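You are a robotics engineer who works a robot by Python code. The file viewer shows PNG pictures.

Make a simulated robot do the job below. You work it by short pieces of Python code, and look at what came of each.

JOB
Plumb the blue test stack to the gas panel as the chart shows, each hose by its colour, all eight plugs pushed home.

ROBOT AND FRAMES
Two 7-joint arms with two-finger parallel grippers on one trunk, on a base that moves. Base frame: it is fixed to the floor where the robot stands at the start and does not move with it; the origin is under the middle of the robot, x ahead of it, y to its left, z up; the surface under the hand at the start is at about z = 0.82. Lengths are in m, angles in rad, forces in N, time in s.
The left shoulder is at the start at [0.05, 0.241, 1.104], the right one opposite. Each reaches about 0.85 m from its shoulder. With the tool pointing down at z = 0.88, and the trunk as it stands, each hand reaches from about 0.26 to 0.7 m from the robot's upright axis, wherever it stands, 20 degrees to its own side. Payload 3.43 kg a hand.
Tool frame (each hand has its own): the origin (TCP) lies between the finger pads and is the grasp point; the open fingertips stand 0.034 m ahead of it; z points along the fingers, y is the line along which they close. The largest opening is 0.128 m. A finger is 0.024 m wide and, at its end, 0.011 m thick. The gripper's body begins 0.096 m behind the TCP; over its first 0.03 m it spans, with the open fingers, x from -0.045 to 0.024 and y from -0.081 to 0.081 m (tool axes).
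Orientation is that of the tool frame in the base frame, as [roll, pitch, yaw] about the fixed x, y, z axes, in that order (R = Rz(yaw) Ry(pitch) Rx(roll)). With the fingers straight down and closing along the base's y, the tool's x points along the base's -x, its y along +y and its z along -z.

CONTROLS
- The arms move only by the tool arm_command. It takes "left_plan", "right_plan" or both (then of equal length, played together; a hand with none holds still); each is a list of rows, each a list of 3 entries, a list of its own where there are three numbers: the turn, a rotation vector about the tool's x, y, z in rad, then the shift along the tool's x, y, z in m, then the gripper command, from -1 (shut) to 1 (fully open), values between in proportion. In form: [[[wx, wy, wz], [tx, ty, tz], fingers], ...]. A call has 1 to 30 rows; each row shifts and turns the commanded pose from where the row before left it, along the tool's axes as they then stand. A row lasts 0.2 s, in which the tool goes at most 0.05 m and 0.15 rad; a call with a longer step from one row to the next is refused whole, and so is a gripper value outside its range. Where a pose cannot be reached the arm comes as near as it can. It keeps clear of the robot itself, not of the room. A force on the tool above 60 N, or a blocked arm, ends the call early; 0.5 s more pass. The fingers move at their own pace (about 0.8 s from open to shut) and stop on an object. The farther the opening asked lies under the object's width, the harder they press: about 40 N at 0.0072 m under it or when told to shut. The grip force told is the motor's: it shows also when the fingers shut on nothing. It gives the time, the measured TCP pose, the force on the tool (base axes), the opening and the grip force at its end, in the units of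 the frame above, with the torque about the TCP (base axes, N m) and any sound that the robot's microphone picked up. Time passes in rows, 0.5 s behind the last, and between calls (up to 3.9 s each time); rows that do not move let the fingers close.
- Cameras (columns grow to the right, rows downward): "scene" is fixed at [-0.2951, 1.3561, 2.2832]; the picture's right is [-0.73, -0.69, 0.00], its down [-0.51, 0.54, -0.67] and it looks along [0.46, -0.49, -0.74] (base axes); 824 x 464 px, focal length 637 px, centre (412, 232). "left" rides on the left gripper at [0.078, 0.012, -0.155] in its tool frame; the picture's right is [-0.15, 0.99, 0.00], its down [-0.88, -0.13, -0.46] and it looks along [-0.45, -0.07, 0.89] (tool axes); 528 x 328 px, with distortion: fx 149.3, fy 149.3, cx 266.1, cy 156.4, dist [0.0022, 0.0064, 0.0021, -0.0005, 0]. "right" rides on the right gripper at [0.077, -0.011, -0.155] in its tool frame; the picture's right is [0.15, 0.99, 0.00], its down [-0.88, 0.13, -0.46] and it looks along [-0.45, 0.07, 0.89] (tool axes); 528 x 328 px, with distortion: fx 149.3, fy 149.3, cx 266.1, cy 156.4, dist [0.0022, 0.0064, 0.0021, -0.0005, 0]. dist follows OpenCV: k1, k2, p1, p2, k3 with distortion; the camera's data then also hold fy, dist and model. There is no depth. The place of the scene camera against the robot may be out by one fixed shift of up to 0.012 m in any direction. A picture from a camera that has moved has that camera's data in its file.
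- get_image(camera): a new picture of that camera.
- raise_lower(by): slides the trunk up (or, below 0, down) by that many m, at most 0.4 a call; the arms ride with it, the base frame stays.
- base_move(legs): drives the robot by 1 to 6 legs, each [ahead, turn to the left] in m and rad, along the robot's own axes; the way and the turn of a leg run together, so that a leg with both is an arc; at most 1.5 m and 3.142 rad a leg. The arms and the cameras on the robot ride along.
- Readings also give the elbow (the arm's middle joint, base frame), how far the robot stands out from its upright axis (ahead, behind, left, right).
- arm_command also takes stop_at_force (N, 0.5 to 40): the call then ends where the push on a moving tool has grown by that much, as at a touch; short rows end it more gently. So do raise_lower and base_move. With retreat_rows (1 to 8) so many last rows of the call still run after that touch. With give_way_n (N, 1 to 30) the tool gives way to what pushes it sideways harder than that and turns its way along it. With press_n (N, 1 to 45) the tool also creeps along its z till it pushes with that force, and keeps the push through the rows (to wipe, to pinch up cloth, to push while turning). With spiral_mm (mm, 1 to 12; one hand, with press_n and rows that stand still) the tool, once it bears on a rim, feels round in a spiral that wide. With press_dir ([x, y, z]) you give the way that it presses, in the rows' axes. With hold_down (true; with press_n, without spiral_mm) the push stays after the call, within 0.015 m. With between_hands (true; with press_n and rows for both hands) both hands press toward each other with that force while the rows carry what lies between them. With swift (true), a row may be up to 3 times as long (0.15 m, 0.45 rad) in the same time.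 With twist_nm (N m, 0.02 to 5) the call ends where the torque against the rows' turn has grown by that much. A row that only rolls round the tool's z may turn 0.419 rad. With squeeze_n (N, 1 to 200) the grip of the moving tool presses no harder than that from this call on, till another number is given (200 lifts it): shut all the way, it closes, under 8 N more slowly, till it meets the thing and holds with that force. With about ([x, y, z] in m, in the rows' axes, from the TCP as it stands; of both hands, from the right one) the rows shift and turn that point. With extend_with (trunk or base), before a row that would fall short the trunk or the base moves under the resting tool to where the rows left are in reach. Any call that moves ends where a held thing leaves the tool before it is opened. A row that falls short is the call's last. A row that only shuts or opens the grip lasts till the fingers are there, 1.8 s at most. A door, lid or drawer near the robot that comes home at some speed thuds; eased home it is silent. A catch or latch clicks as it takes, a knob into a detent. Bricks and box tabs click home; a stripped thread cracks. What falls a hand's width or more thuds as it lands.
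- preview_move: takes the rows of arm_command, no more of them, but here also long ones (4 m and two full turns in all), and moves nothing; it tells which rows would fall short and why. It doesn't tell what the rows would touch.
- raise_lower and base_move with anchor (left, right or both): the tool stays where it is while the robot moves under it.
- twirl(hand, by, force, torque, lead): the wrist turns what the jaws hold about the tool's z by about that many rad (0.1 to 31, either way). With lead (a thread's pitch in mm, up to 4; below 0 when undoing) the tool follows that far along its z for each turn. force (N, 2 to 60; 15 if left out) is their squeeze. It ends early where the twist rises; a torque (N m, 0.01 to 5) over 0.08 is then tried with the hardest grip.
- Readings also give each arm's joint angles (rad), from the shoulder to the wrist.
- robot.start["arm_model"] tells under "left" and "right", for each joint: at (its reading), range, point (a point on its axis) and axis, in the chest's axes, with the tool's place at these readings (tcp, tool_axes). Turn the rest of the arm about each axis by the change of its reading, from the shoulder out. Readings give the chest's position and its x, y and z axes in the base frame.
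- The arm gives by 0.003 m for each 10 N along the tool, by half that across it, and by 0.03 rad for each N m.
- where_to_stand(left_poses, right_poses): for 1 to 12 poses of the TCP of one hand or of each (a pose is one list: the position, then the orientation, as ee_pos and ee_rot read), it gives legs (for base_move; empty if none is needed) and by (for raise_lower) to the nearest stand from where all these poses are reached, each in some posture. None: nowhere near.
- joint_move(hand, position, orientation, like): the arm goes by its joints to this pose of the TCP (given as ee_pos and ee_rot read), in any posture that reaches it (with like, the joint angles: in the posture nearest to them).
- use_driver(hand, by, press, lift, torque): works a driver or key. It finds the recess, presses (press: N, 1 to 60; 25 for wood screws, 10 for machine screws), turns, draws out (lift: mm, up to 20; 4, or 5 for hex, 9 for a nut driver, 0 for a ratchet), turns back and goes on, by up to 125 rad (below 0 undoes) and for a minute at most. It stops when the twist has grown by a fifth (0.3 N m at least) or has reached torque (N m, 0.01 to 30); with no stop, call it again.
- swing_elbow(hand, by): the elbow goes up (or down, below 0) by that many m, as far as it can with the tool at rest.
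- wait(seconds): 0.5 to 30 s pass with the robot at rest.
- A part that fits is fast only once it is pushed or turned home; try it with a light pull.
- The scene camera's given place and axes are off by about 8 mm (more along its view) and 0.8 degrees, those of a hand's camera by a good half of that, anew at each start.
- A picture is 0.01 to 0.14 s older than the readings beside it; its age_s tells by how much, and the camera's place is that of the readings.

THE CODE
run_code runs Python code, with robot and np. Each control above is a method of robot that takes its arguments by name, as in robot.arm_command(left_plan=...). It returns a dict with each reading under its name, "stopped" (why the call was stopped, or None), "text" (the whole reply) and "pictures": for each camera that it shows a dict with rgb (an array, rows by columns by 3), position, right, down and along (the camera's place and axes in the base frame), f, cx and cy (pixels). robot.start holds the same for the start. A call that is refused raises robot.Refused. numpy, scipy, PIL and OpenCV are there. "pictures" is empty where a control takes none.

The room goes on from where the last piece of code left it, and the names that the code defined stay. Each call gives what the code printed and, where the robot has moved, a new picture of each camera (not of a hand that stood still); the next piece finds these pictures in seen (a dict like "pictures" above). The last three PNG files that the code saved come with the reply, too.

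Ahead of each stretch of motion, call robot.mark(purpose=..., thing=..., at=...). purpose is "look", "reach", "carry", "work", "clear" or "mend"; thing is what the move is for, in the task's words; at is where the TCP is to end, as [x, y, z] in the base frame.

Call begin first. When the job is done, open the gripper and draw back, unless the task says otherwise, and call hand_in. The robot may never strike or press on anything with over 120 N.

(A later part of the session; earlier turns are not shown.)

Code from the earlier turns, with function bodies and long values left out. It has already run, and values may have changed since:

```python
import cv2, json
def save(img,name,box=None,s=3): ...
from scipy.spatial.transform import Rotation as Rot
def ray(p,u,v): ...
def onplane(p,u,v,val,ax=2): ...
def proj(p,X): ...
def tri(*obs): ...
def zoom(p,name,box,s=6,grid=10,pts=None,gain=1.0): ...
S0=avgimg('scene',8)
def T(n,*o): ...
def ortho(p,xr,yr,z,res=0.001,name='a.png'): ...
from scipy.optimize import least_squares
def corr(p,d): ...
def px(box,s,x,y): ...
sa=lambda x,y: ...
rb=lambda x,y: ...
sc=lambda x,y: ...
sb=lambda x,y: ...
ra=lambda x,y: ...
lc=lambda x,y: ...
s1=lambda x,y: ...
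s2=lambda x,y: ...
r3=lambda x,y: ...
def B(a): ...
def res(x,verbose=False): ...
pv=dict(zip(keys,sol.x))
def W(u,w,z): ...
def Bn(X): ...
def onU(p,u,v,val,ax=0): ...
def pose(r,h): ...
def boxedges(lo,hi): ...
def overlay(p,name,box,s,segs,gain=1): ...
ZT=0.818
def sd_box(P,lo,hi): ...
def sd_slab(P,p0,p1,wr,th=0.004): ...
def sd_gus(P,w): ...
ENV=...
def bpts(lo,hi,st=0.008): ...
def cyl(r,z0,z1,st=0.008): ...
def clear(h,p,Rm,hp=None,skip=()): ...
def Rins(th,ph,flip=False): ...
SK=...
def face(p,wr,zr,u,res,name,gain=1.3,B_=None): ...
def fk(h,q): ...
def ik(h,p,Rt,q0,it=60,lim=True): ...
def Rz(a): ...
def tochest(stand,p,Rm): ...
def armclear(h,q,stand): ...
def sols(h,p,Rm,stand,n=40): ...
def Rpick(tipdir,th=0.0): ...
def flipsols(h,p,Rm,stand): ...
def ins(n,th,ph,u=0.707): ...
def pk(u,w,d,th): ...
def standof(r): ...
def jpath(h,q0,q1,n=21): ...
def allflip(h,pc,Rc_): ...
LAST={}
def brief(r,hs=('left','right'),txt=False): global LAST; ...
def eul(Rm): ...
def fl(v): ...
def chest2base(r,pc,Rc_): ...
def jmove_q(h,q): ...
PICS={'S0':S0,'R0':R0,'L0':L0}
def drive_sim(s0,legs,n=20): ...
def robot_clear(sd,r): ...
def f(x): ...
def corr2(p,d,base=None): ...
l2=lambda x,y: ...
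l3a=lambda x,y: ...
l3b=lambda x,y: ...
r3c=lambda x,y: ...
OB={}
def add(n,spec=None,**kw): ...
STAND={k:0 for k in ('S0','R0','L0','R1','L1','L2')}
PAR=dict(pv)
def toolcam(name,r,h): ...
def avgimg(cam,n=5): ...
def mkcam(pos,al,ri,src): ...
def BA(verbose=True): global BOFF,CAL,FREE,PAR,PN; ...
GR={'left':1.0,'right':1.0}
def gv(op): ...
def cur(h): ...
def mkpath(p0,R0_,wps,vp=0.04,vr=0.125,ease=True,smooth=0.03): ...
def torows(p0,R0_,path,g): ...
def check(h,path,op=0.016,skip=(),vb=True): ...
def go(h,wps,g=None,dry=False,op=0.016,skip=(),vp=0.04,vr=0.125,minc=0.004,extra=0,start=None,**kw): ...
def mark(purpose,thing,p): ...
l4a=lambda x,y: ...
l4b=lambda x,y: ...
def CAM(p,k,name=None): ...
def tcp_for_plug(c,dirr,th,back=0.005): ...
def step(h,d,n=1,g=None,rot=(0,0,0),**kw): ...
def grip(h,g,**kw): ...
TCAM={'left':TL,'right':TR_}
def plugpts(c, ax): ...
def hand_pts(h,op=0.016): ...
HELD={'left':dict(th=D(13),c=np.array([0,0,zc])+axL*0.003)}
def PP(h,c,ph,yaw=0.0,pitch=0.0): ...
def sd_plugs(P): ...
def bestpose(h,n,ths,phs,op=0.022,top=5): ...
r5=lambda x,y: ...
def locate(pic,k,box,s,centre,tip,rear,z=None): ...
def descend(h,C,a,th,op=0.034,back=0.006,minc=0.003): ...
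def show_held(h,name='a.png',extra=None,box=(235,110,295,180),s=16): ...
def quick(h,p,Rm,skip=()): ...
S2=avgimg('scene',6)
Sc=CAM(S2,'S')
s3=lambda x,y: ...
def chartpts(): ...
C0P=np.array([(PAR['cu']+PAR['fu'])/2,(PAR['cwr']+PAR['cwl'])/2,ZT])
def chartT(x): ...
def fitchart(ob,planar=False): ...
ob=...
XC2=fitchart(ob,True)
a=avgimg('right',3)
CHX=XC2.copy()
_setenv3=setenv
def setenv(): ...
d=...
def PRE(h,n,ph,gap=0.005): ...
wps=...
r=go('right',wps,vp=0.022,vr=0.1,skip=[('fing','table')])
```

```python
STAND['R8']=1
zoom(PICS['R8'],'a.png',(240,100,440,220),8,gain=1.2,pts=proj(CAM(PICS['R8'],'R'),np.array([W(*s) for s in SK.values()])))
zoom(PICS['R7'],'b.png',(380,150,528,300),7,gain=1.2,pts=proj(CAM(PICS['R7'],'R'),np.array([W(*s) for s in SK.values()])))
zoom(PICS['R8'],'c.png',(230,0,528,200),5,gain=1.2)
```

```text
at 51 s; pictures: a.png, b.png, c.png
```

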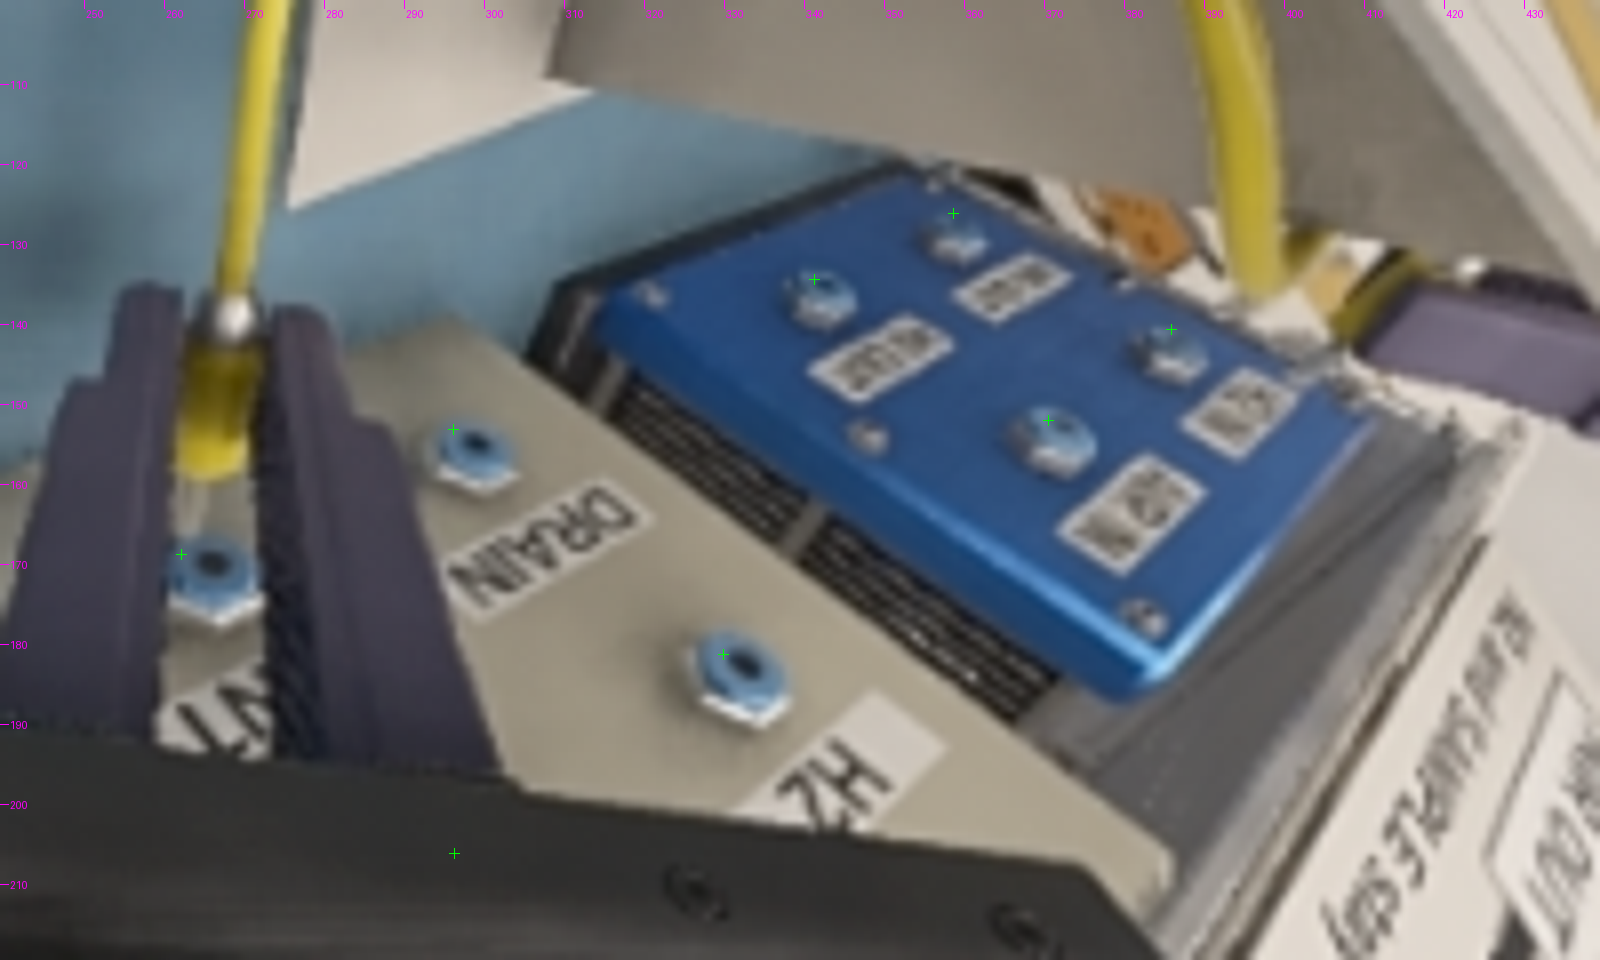

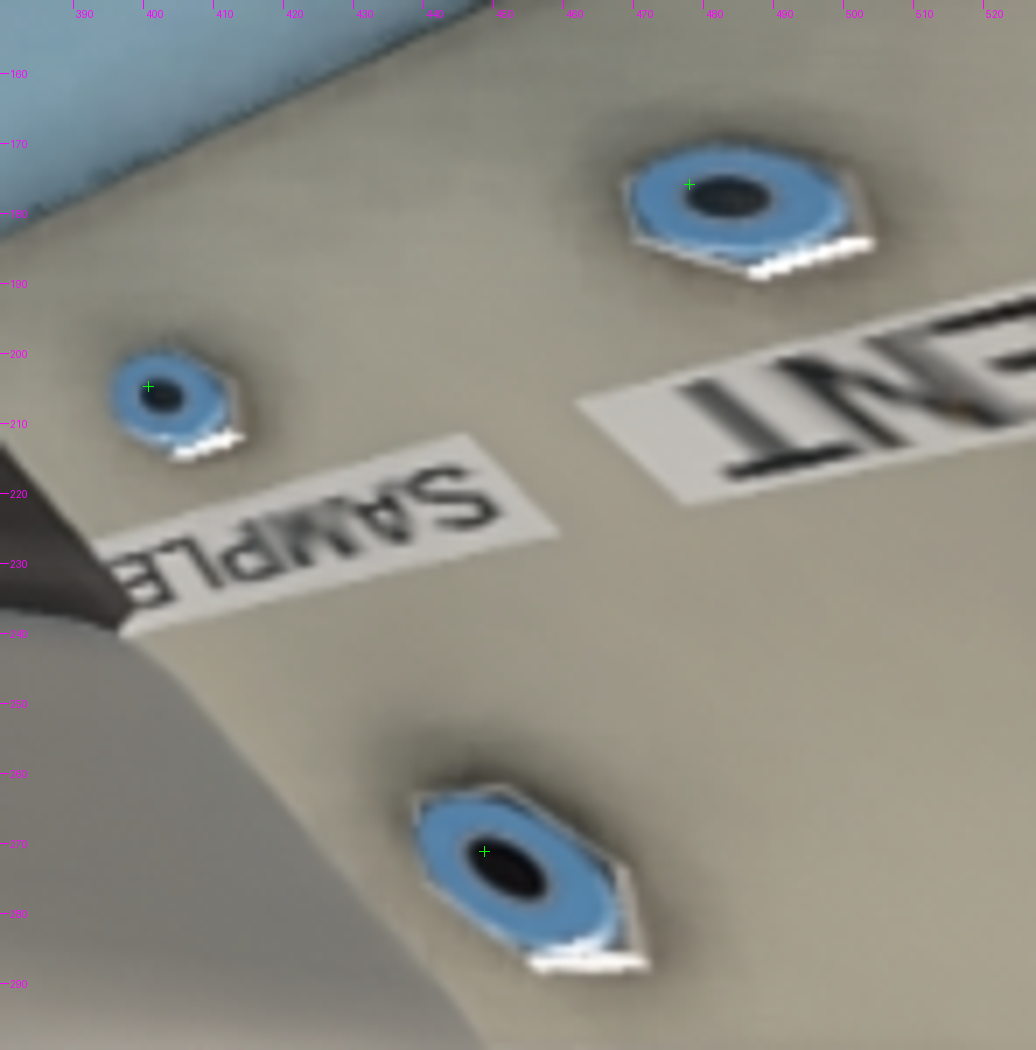

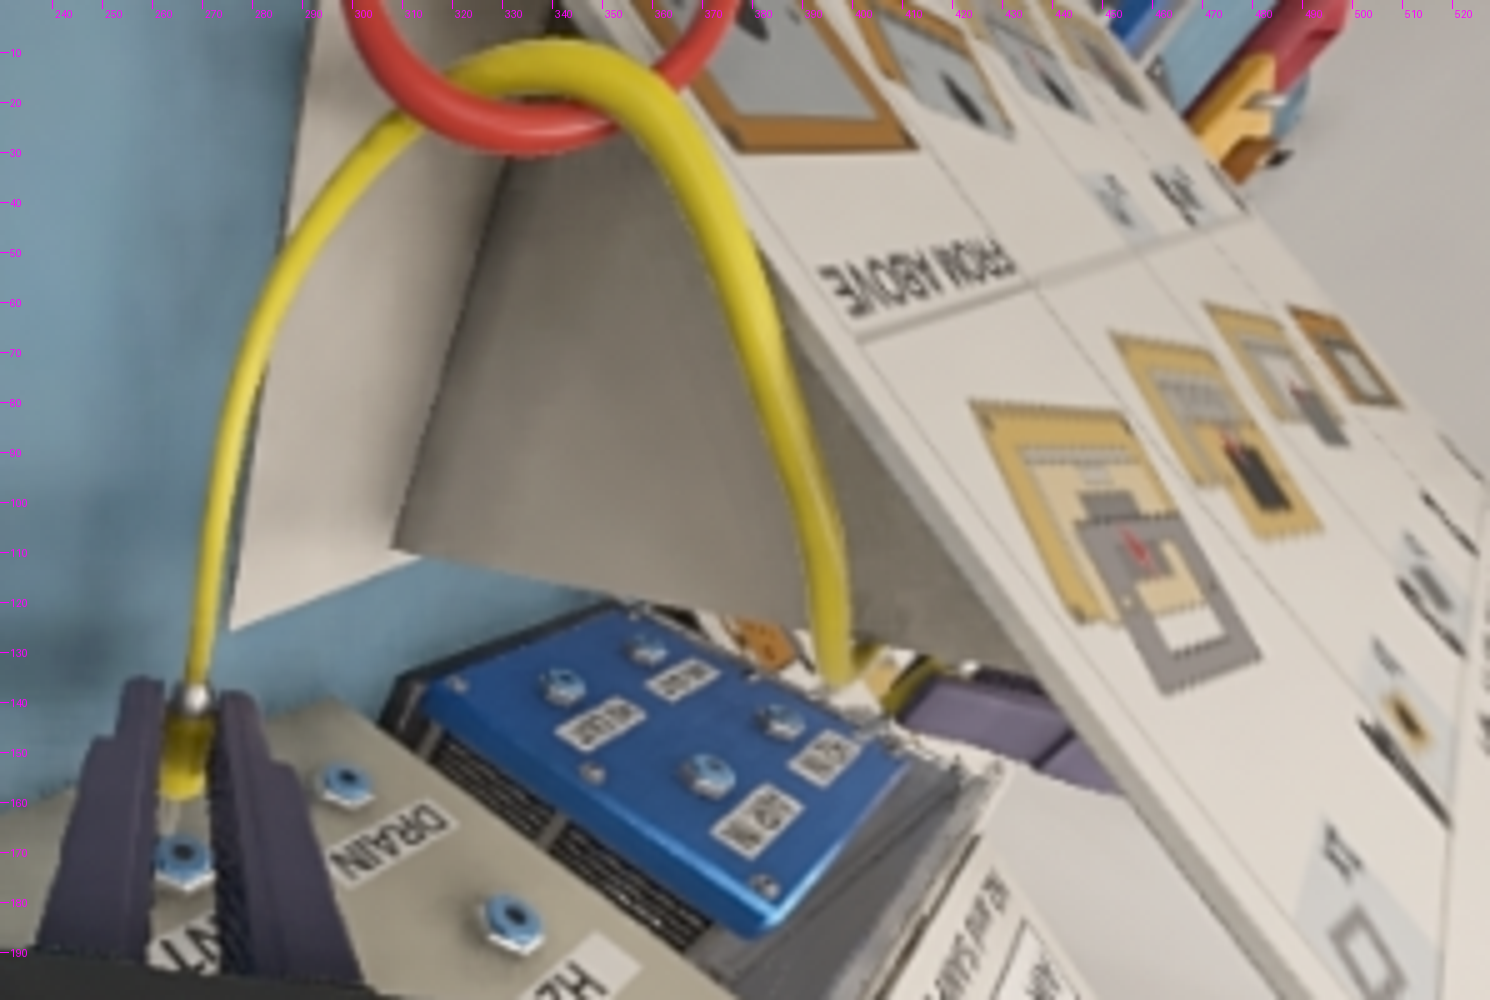

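```python
r8=lambda x,y:px((240,100),8,x,y); r7=lambda x,y:px((380,150),7,x,y); l7=lambda x,y:px((150,110),5,x,y); l8=lambda x,y:px((180,100),8,x,y)
add('VENT',R8=px((235,110),16,507,968),R7=r7(727,197)); add('SAMPLE',R7=r7(162,396)); add('AIR',R7=r7(507,868),L7=l7(147,202)); add('DRAIN',R8=r8(477,443),L8=l8(127,243)); add('H2',R8=r8(744,665))
add('SR',R8=r8(829,288)); add('AIRIN',R8=r8(1069,432),L7=l7(994,96),L8=l8(462,428)); add('N2',L7=l7(346,175)); add('H2IN',L7=l7(1262,62),L8=l8(874,488)); add('SL',L8=l8(940,321))
BA(); setenv()
print(SK['VENT'],proj(CAM(PICS['R8'],'R'),W(*SK['VENT'])),PN['R8'],PN['R7'])
```

```text
S0 cBL [-1.3  0.1]
S0 fL [-1.3 -0.4]
S0 hTR [-0.1 -1.1]
S0 pTR [-0.7 -2.3]
S0 g18 [-1.5  2.1]
L2 cTR [-1.  -0.3]
L2 hTR [3.3 0.2]
L2 hBR [-0.1 -1.3]
L3 pBR [ 1.1 -0.2]
R3 cBR [-0.5 -1.2]
R3 DRAIN [ 1.2 -0. ]
L tips [-0.2 -0.1  0.3 -0.6 -0.4  0.   0.1  0.5]
R tips [ 0.4  0.  -0.2 -0.2  0.3  0.2 -0.1  0.1]
{'a': 0.2102, 'zt': 0.8189, 'ue': 0.3129, 'wr': -0.2926, 'cu': 0.4801, 'cwr': 0.3245, 'cwl': 0.7475, 'ctu': 0.6303, 'ctz': 1.0823, 'fu': 0.6706, 'us': 0.7298, 'zu': 0.9452, 'zl': 0.8692, 'wH2': 0.438, 'dw': 0.0808, 'uf': 0.7351, 'zh': 1.0363, 'whl': 0.7773, 'whr': 0.2265, 'ub': 0.9282, 'pu': 0.7386, 'ptu': 0.8854, 'ptz': 1.3034, 'pwl': 0.7114, 'pwr': 0.2855, 'uss': 0.7351, 'ws1': 0.7014, 'ws2': 0.6058, 'zsu': 0.9461, 'zsl': 0.8705, 'ufs': 0.755, 'y1u': 0.4928, 'y1w': 0.2614, 'y2u': 0.4357, 'y2w': 0.2373, 'r1u': 0.4415, 'r1w': 0.6679, 'r2u': 0.3878, 'r2w': 0.6566, 'k1u': 0.6138, 'k1w': 0.1886, 'b2u': 0.77, 'b2w': 0.0205, 'k2u': 0.6341, 'k2w': 0.2443, 'b1u': 0.83, 'b1w': 0.0155, 'fx': 0.0113, 'fz': 0.0339}
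[[-0.0055  0.0003  0.0048  0.0031  0.0182 -0.0002]
 [-0.0011 -0.0008 -0.0077 -0.0069  0.0035 -0.0134]
 [ 0.0031  0.0023  0.0026 -0.003   0.0096  0.0034]]
[[ 0.      0.      0.    ]
 [-0.0001  0.0001  0.0002]]
[0.7298 0.3572 0.8692] [[263.1517 169.5353]] [-0.0032 -0.0007 -0.0002  0.0017 -0.0011 -0.0009] [-0.0002 -0.      0.001  -0.0002 -0.0013 -0.0003]
at 51 s; pictures: none, as the robot has not moved
```

```python
def truepose(h,pic,seenpts,main=None):
    k=h[0].upper(); names=list(seenpts)
    def f(d):
        c=corr2(pic,CAL[k]+d); e=proj(c,np.array([W(*SK[n]) for n in names]))-np.array([seenpts[n] for n in names])
        wt=np.array([[1/0.15 if n==main else 1/0.5] for n in names])
        return np.r_[(e*wt).ravel(),d[:3]/0.0015,d[3:]/0.003]
    s=least_squares(f,np.zeros(6),x_scale=1e-3); c=corr2(pic,CAL[k]+s.x); t=TCAM[h]
    Mc=np.stack([c['right'],c['down'],c['along']],1); Mt=np.stack([t['right'],t['down'],t['along']],1)
    Rm=Mc@Mt.T; p=c['position']-Rm@t['position']
    print('cam corr',np.round(s.x*1000,1),'res',np.round(s.fun[:2*len(names)],1))
    return Bn(p),B(pv['a']).T@Rm
def tipinfo(h,n,pr):
    p,Rm=pr; th=HELD[h]['th']; ax=np.array([-np.cos(th),0,np.sin(th)])
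    tip=p+Rm@(HELD[h]['c']+ax*0.031); d=SK[n]-tip; a=Rm@ax
    print('socket-tip mm',np.round(d*1000,1),'axis',np.round(a,3)); return d
pr=truepose('right',PICS['R8'],{n:OB[n][1]['R8'] for n in ('VENT','DRAIN','H2','SR','AIRIN')},'VENT')
d=tipinfo('right','VENT',pr); tipinfo('right','VENT',cur('right'))
```

```text
cam corr [-4.2 -0.6 -2.1  1.5 -2.1 -1.5] res [-1.   0.5  0.6 -1.   0.8 -0.7  0.9 -0.1 -0.1 -0.4]
socket-tip mm [10.5  5.2  4.5] axis [1.    0.004 0.   ]
socket-tip mm [9.  1.  2.1] axis [ 1.     0.003 -0.003]
at 51 s; pictures: none, as the robot has not moved
```

```python
r=step('right',d-[0.0035,0,0],2)
PICS['R9']=show_held('right',box=(245,135,315,195),s=16)
```

```text
| right joints allow a turn about the tool's z of: [2.967, -3.316]
t 51.9 stand [ 0.1244  0.3859 -0.444   1.1893]
right p [0.68   0.3439 0.8923] F [-0.1 -0.6 -0.8] M [-0.03 -0.    0.01] w 0.0143 g 39.3 q [ 1.35 -0.1  -1.62  0.87  1.98 -0.86  0.39] el [0.357 0.061 1.118]
at 52 s; pictures: scene, right, a.png
```

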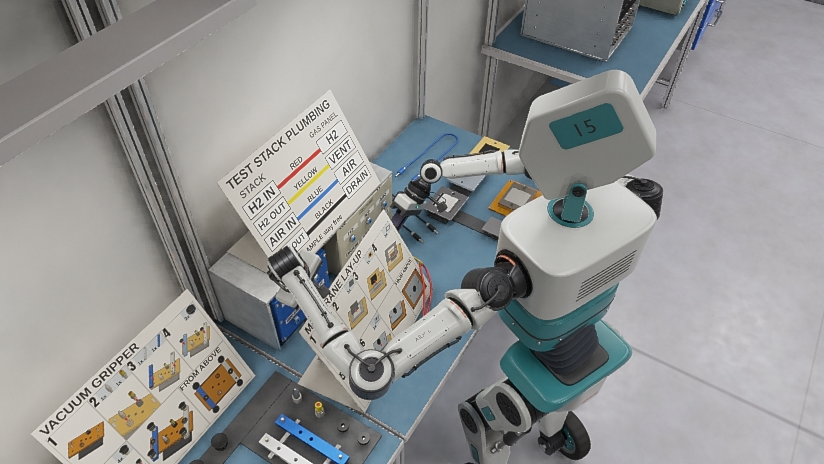

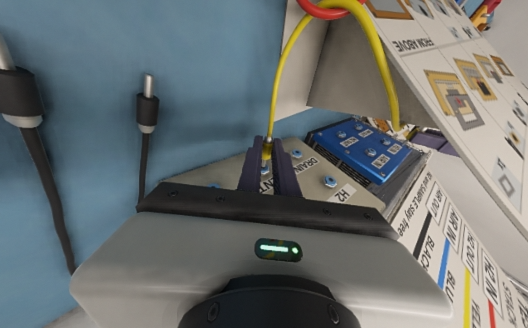

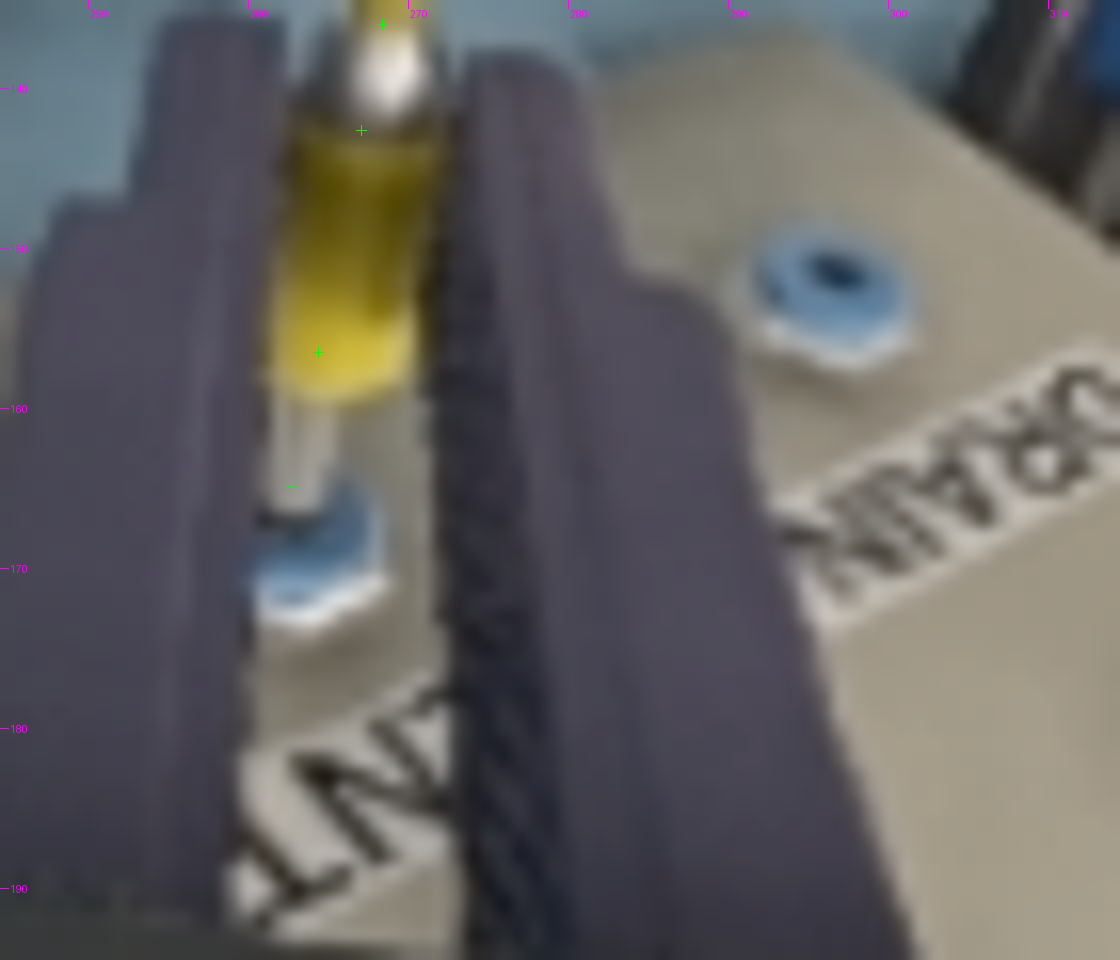

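```python
mark('work','yellow hose plug into VENT',PP('right',SK['VENT']-[.013,0,0],-40)[0])
p0=cur('right')[0]
r=step('right',(0.025,0,0),8,stop_at_force=12)
print('went',cur('right')[0]-p0)
pic=show_held('right',box=(245,135,315,195),s=16)
```

```text
STOPPED: stopped in row 7 (right hand): the force on the tool changed by as much as was asked; the commanded pose now lies on the row's line, as far along as the tool got
| right joints allow a turn about the tool's z of: [2.793, -3.316]
| stopped in row 7 (right hand): the force on the tool changed by as much as was asked; the commanded pose now lies on the row's line, as far along as the tool got
t 53.8 stand [ 0.1242  0.3858 -0.444   1.1893]
right p [0.693  0.3434 0.8944] F [-0.6 -1.5  2.6] M [ 0.02 -0.02 -0.07] w 0.0143 g 40.3 q [ 1.34 -0.16 -1.58  0.73  2.   -0.92  0.3 ] el [0.359 0.083 1.116]
went [ 0.013  -0.0005  0.0021]
at 54 s; pictures: scene, right, a.png
```

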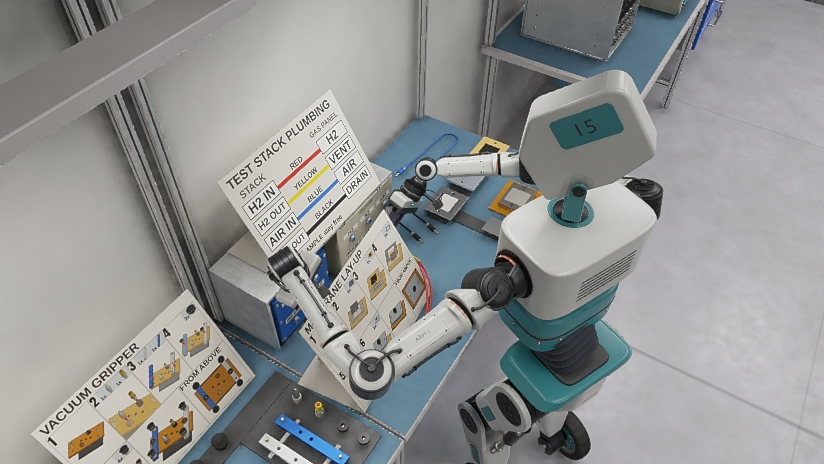

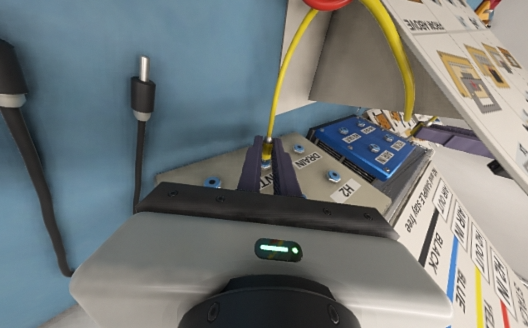

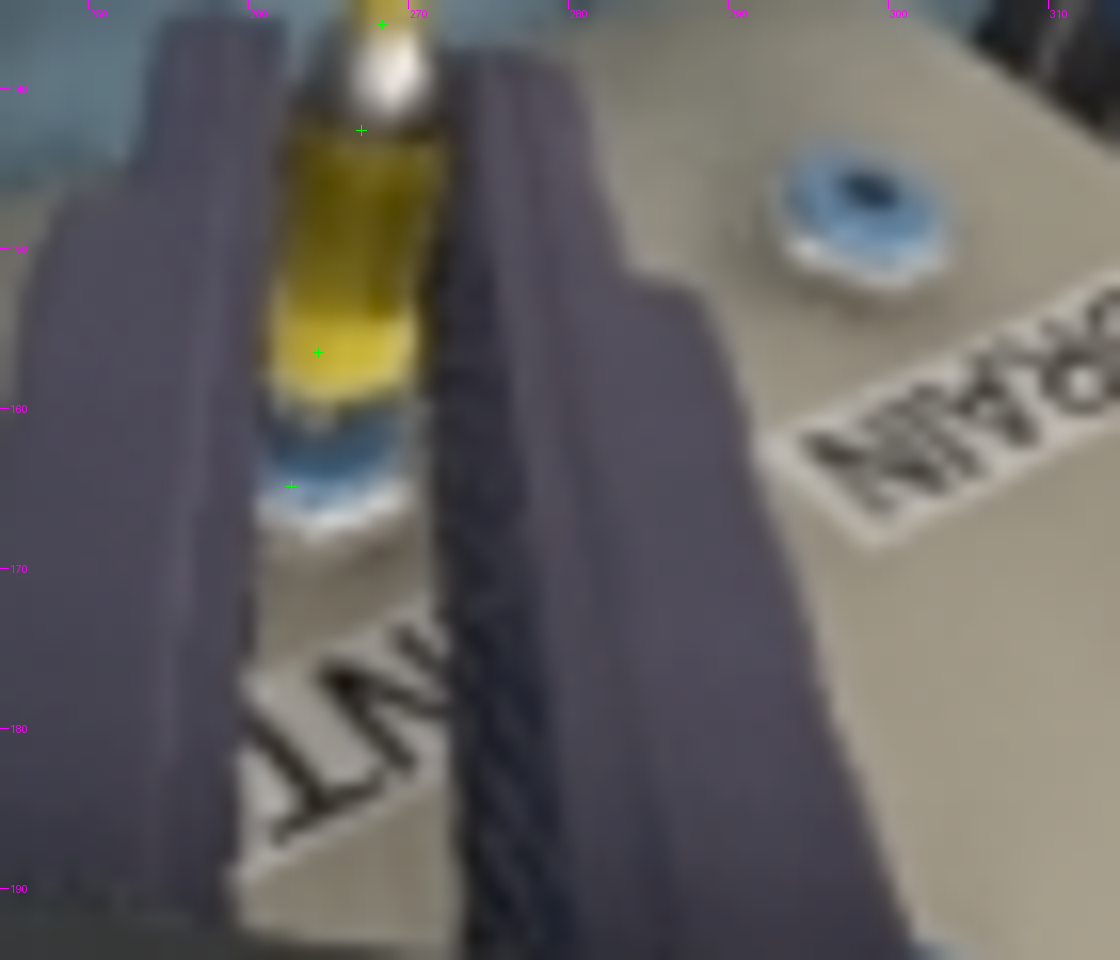

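```python
p1=cur('right')[0]
r=step('right',(0.018,-0.0002,0.0004),7,stop_at_force=30)
print('went',cur('right')[0]-p1)
pic=show_held('right',box=(245,135,315,195),s=16)
```

```text
STOPPED: stopped in row 7 (right hand): the force on the tool changed by as much as was asked; the commanded pose now lies on the row's line, as far along as the tool got
| right joints allow a turn about the tool's z of: [2.793, -3.142]
| stopped in row 7 (right hand): the force on the tool changed by as much as was asked; the commanded pose now lies on the row's line, as far along as the tool got
t 56.0 stand [ 0.124   0.3857 -0.444   1.1893]
right p [0.6976 0.343  0.8951] F [-2.4 -3.6  4.5] M [-0.03  0.11  0.04] w 0.0143 g 39.6 q [ 1.33 -0.23 -1.54  0.58  2.01 -1.    0.22] el [0.367 0.104 1.121]
went [ 0.0046 -0.0004  0.0007]
at 56 s; pictures: scene, right, a.png
```

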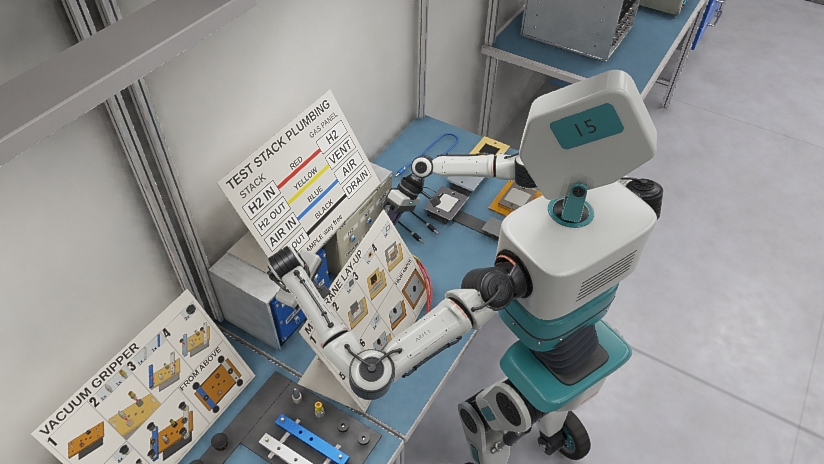

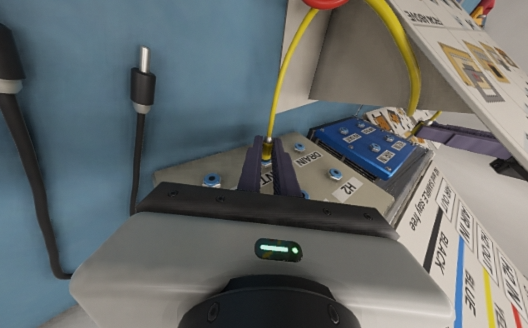

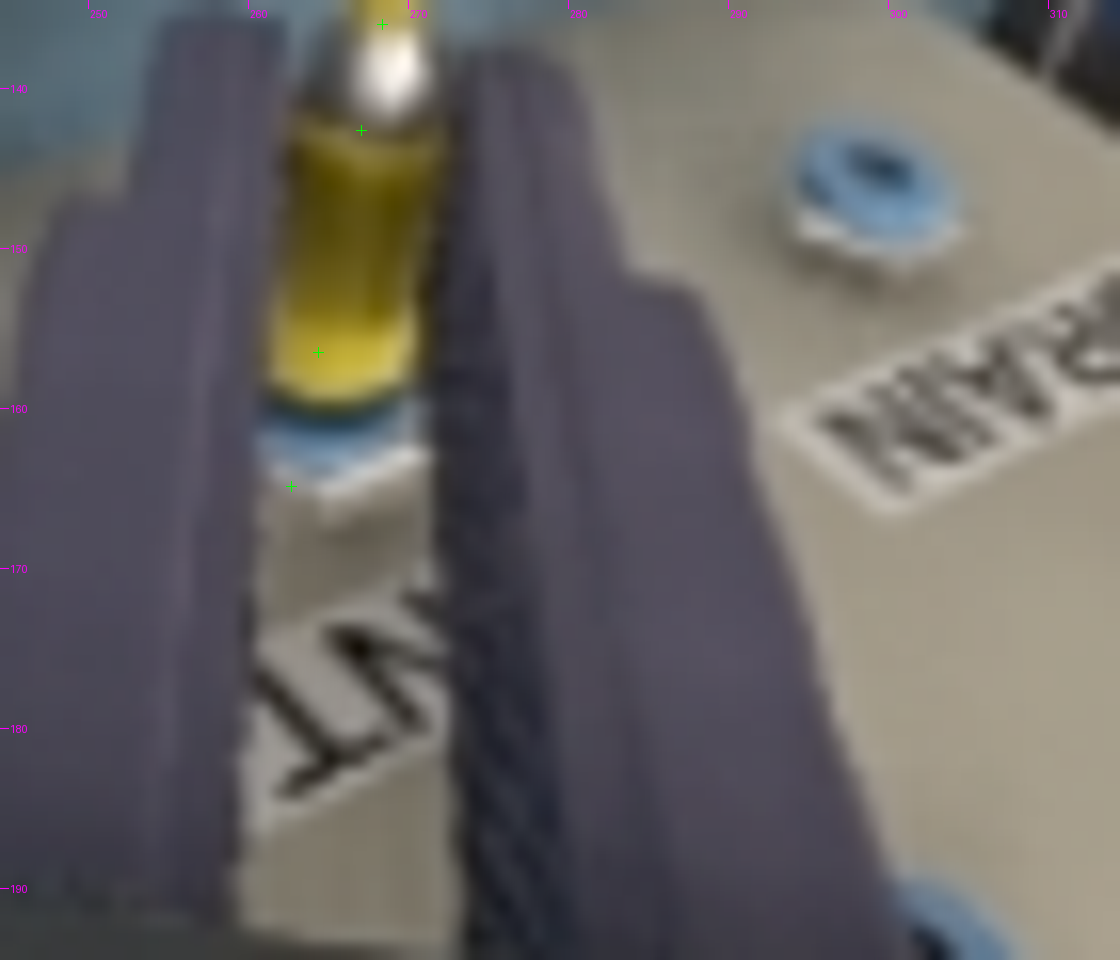

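```python
def findhole(pic,uv,rad=5,vb=False):
    img=pic['rgb'].astype(float); u,v=uv; u0,v0=int(round(u)),int(round(v))
    pat=img[v0-rad:v0+rad+1,u0-rad:u0+rad+1,2]
    if pat.shape!=(2*rad+1,2*rad+1): return None
    sm=cv2.GaussianBlur(pat,(0,0),0.8); j,i=np.unravel_index(sm.argmin(),sm.shape); u0+=i-rad; v0+=j-rad
    r2=4; pat=img[v0-r2:v0+r2+1,u0-r2:u0+r2+1,2]; lo=pat.min(); hi=np.percentile(pat,70); wgt=np.clip((lo+0.55*(hi-lo))-pat,0,None)
    from scipy.ndimage import label
    lab,_=label(wgt>0); wgt=wgt*(lab==lab[r2,r2])
    yy,xx=np.mgrid[-r2:r2+1,-r2:r2+1]; return (u0+(wgt*xx).sum()/wgt.sum(),v0+(wgt*yy).sum()/wgt.sum())
def holes(h,pic,names,rad=4):
    c=CAM(pic,h[0].upper()); o={}
    for n in names:
        uv=findhole(pic,proj(c,W(*SK[n]))[0],rad)
        if uv: o[n]=uv
    return o
PICS['R10']=pic
hs=holes('right',pic,['DRAIN','H2','SAMPLE','AIRIN','SR']); print(hs)
pr=truepose('right',pic,hs); d=tipinfo('right','VENT',pr)
c=corr2(pic,CAL['R']); zoom(pic,'a.png',(190,110,400,210),7,pts=list(hs.values()),gain=1.2)
print(LAST['text'])
```

```text
{'DRAIN': (np.float64(299.49615975422427), np.float64(144.94623655913978)), 'H2': (np.float64(335.6319018404908), np.float64(171.7361963190184)), 'SAMPLE': (np.float64(211.33342898134865), np.float64(177.90846484935437)), 'AIRIN': (np.float64(370.48177357167896), np.float64(148.2528916929548)), 'SR': (np.float64(341.1824480369515), np.float64(133.2459584295612))}
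cam corr [-4.6  1.  -5.6  7.8  9.  -6.2] res [-2.9  1.5 -4.5  1.  -0.   1.6  5.3 -1.4  2.7 -5. ]
socket-tip mm [-10.1   1.   -2.5] axis [ 0.999  0.042 -0.032]
time_s: 56.0
left_ee_pos: [0.5276, 0.812, 1.0119]
left_ee_rot: [-2.761, 0.071, -2.847]
left_contact_force: [1.3, -0.3, -0.5]
left_moment: [0.0, 0.01, 0.09]
left_gripper_width: 0.0144
left_grasp_force: 39.9
left_joint angles: [2.297, 1.747, -2.049, 1.691, 1.78, -1.574, 0.518]
left_elbow: [0.1945, 0.9292, 1.1575]
right_ee_pos: [0.6108, 0.4809, 0.8951]
right_ee_rot: [2.434, 0.164, -3.074]
right_contact_force: [-1.6, -4.0, 4.5]
right_moment: [-0.05, 0.1, 0.04]
right_gripper_width: 0.0143
right_grasp_force: 39.6
right_joint angles: [1.333, -0.234, -1.543, 0.579, 2.011, -1.005, 0.225]
right_elbow: [0.3369, 0.1778, 1.1211]
right joints allow a turn about the tool's z of: [2.793, -3.142]
trunk travel left (down, up): [-0.359, 0.042]
robot x, y, heading: [0.0432, 0.4039, -0.234]
stands out: [0.604, 0.28, 0.623, 0.303]
chest position: [0.0409, 0.4031, 1.1893]
chest axes: [[0.9725, -0.2328, 0.0005], [0.2328, 0.9725, 0.0006], [-0.0006, -0.0004, 1.0]]
stopped in row 7 (right hand): the force on the tool changed by as much as was asked; the commanded pose now lies on the row's line, as far along as the tool got
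at 56 s; pictures: a.png
```

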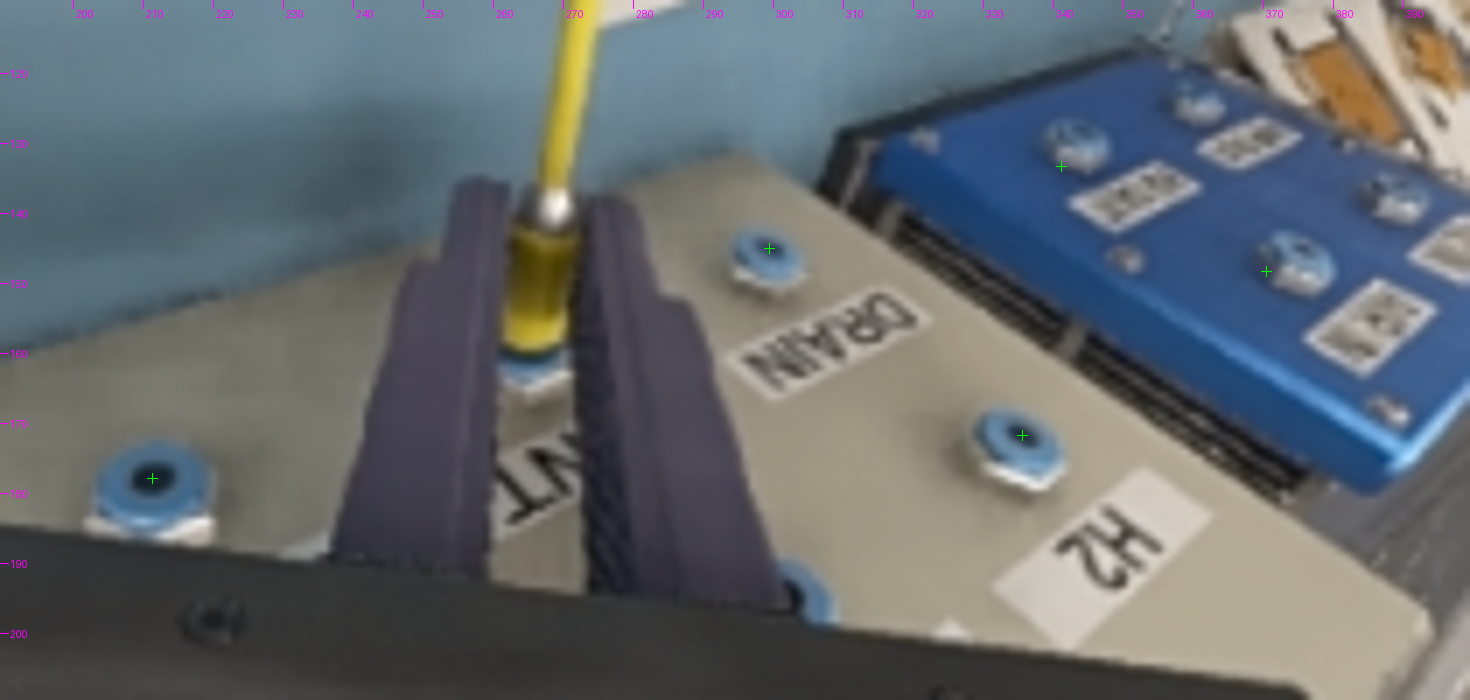

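```python
def press(h,N,rows=6,**kw):
    p,Rm=cur(h); dirr=Rm.T@np.array([1.,0,0])
    r=robot.arm_command(**{h+'_plan':[[[0,0,0],[0,0,0],GR[h]]]*rows},press_n=N,press_dir=fl(dirr),**kw); brief(r,(h,)); print('went',np.round((cur(h)[0]-p)*1000,1)); return r
r=press('right',36)
pic=show_held('right',box=(245,135,315,195),s=16)
```

```text
| right hand out of reach, approached as far as the arm can: row 2 (row 2: the arm would meet the robot's body; short by 0.0 m and 0.0 rad)
| right joints allow a turn about the tool's z of: [2.793, -3.142]
| heard: snap
t 56.7 stand [ 0.1232  0.3838 -0.444   1.1883]
right p [0.7005 0.3425 0.8954] F [-18.   -5.4   5.7] M [-0.04  0.23  0.16] w 0.0143 g 39.9 q [ 1.33 -0.29 -1.52  0.46  2.03 -1.06  0.16] el [0.369 0.119 1.123]
went [ 2.9 -0.5  0.3]
at 57 s; pictures: scene, a.png
```

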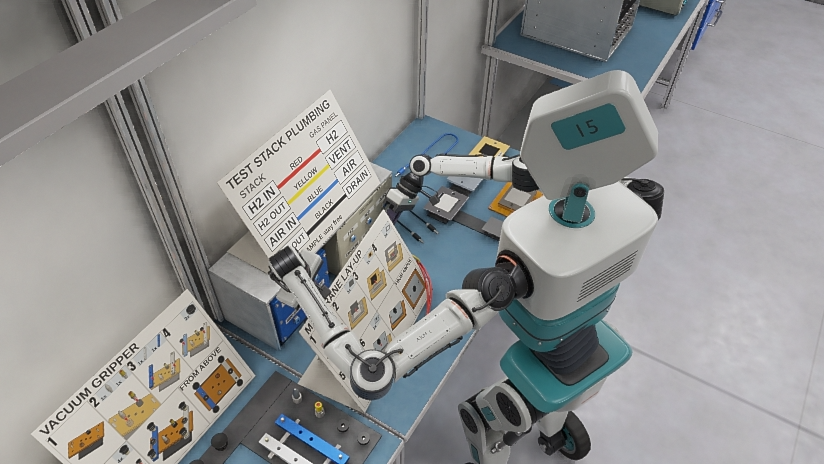

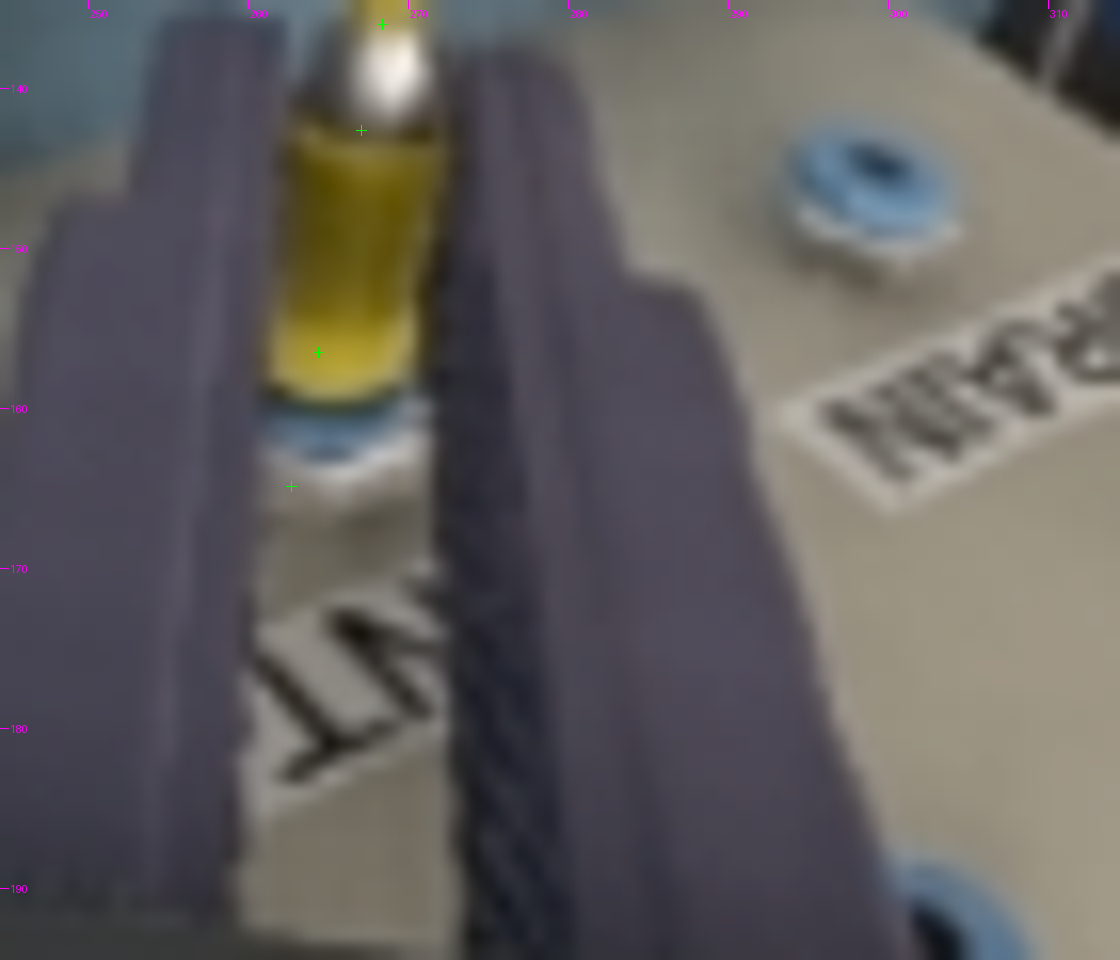

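```python
p1=cur('right')[0]
r=step('right',(-0.007,-0.0005,0.0005),3)
print('went',np.round((cur('right')[0]-p1)*1000,1))
pic=show_held('right',box=(245,135,315,195),s=16)
```

```text
| right joints allow a turn about the tool's z of: [2.793, -3.142]
t 57.5 stand [ 0.1239  0.3839 -0.444   1.1885]
right p [0.7005 0.3427 0.8951] F [-1.8 -0.6  2.7] M [-0.01  0.16  0.1 ] w 0.0143 g 39.6 q [ 1.33 -0.25 -1.53  0.54  2.01 -1.02  0.21] el [0.368 0.108 1.121]
went [ 0.   0.2 -0.3]
at 57 s; pictures: scene, a.png
```

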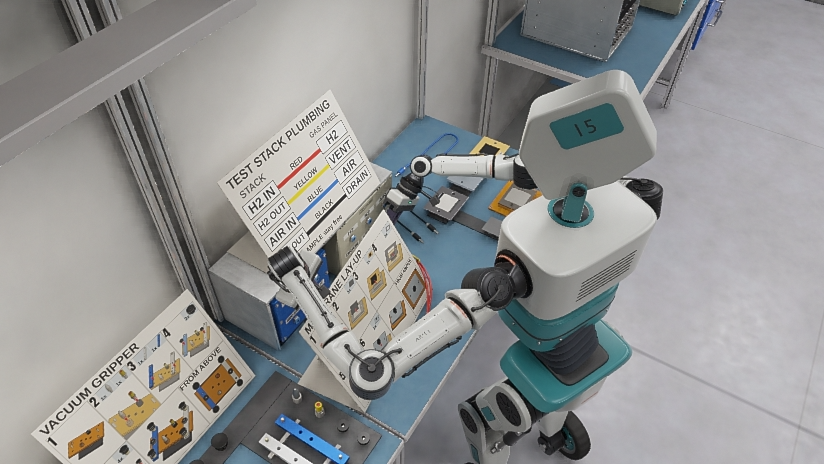

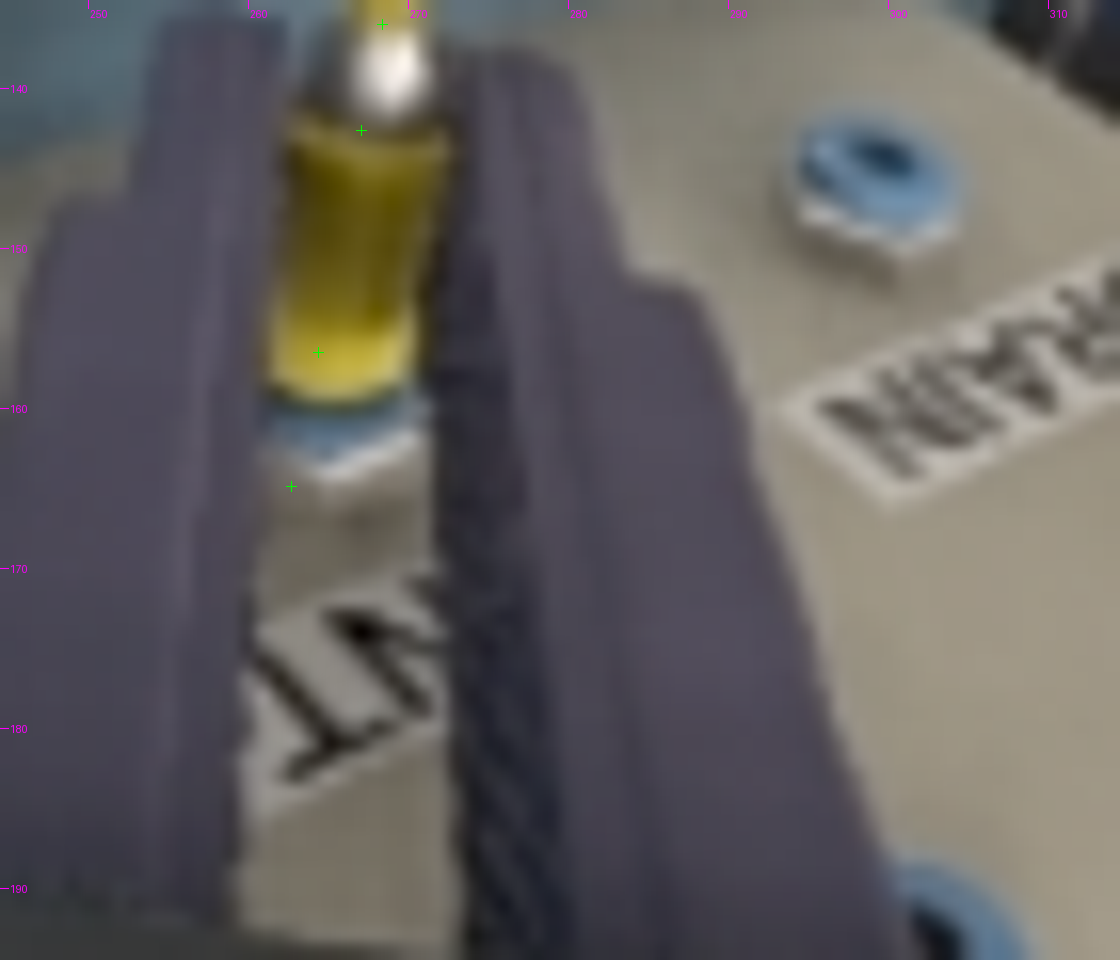

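```python
r=step('right',(-0.004,0,0),2)
print('went',np.round((cur('right')[0]-p1)*1000,1))
pic=show_held('right',box=(245,135,315,195),s=16)
hs=holes('right',pic,['DRAIN','H2','SAMPLE']); pr=truepose('right',pic,hs); d=tipinfo('right','VENT',pr)
```

```text
| right joints allow a turn about the tool's z of: [2.793, -3.142]
t 58.1 stand [ 0.1262  0.3847 -0.444   1.1878]
right p [0.7003 0.3429 0.8949] F [ 6.7 -1.6  1.9] M [0.   0.06 0.  ] w 0.0143 g 40.2 q [ 1.33 -0.23 -1.54  0.58  2.   -1.    0.23] el [0.366 0.103 1.12 ]
went [-0.2  0.4 -0.5]
cam corr [-3.4  0.  -1.7  1.1 -3.  -2.2] res [-0.2 -1.   0.  -0.5 -0.8  1.1]
socket-tip mm [-15.4   0.4  -0.6] axis [ 0.999  0.025 -0.031]
at 58 s; pictures: scene, a.png
```

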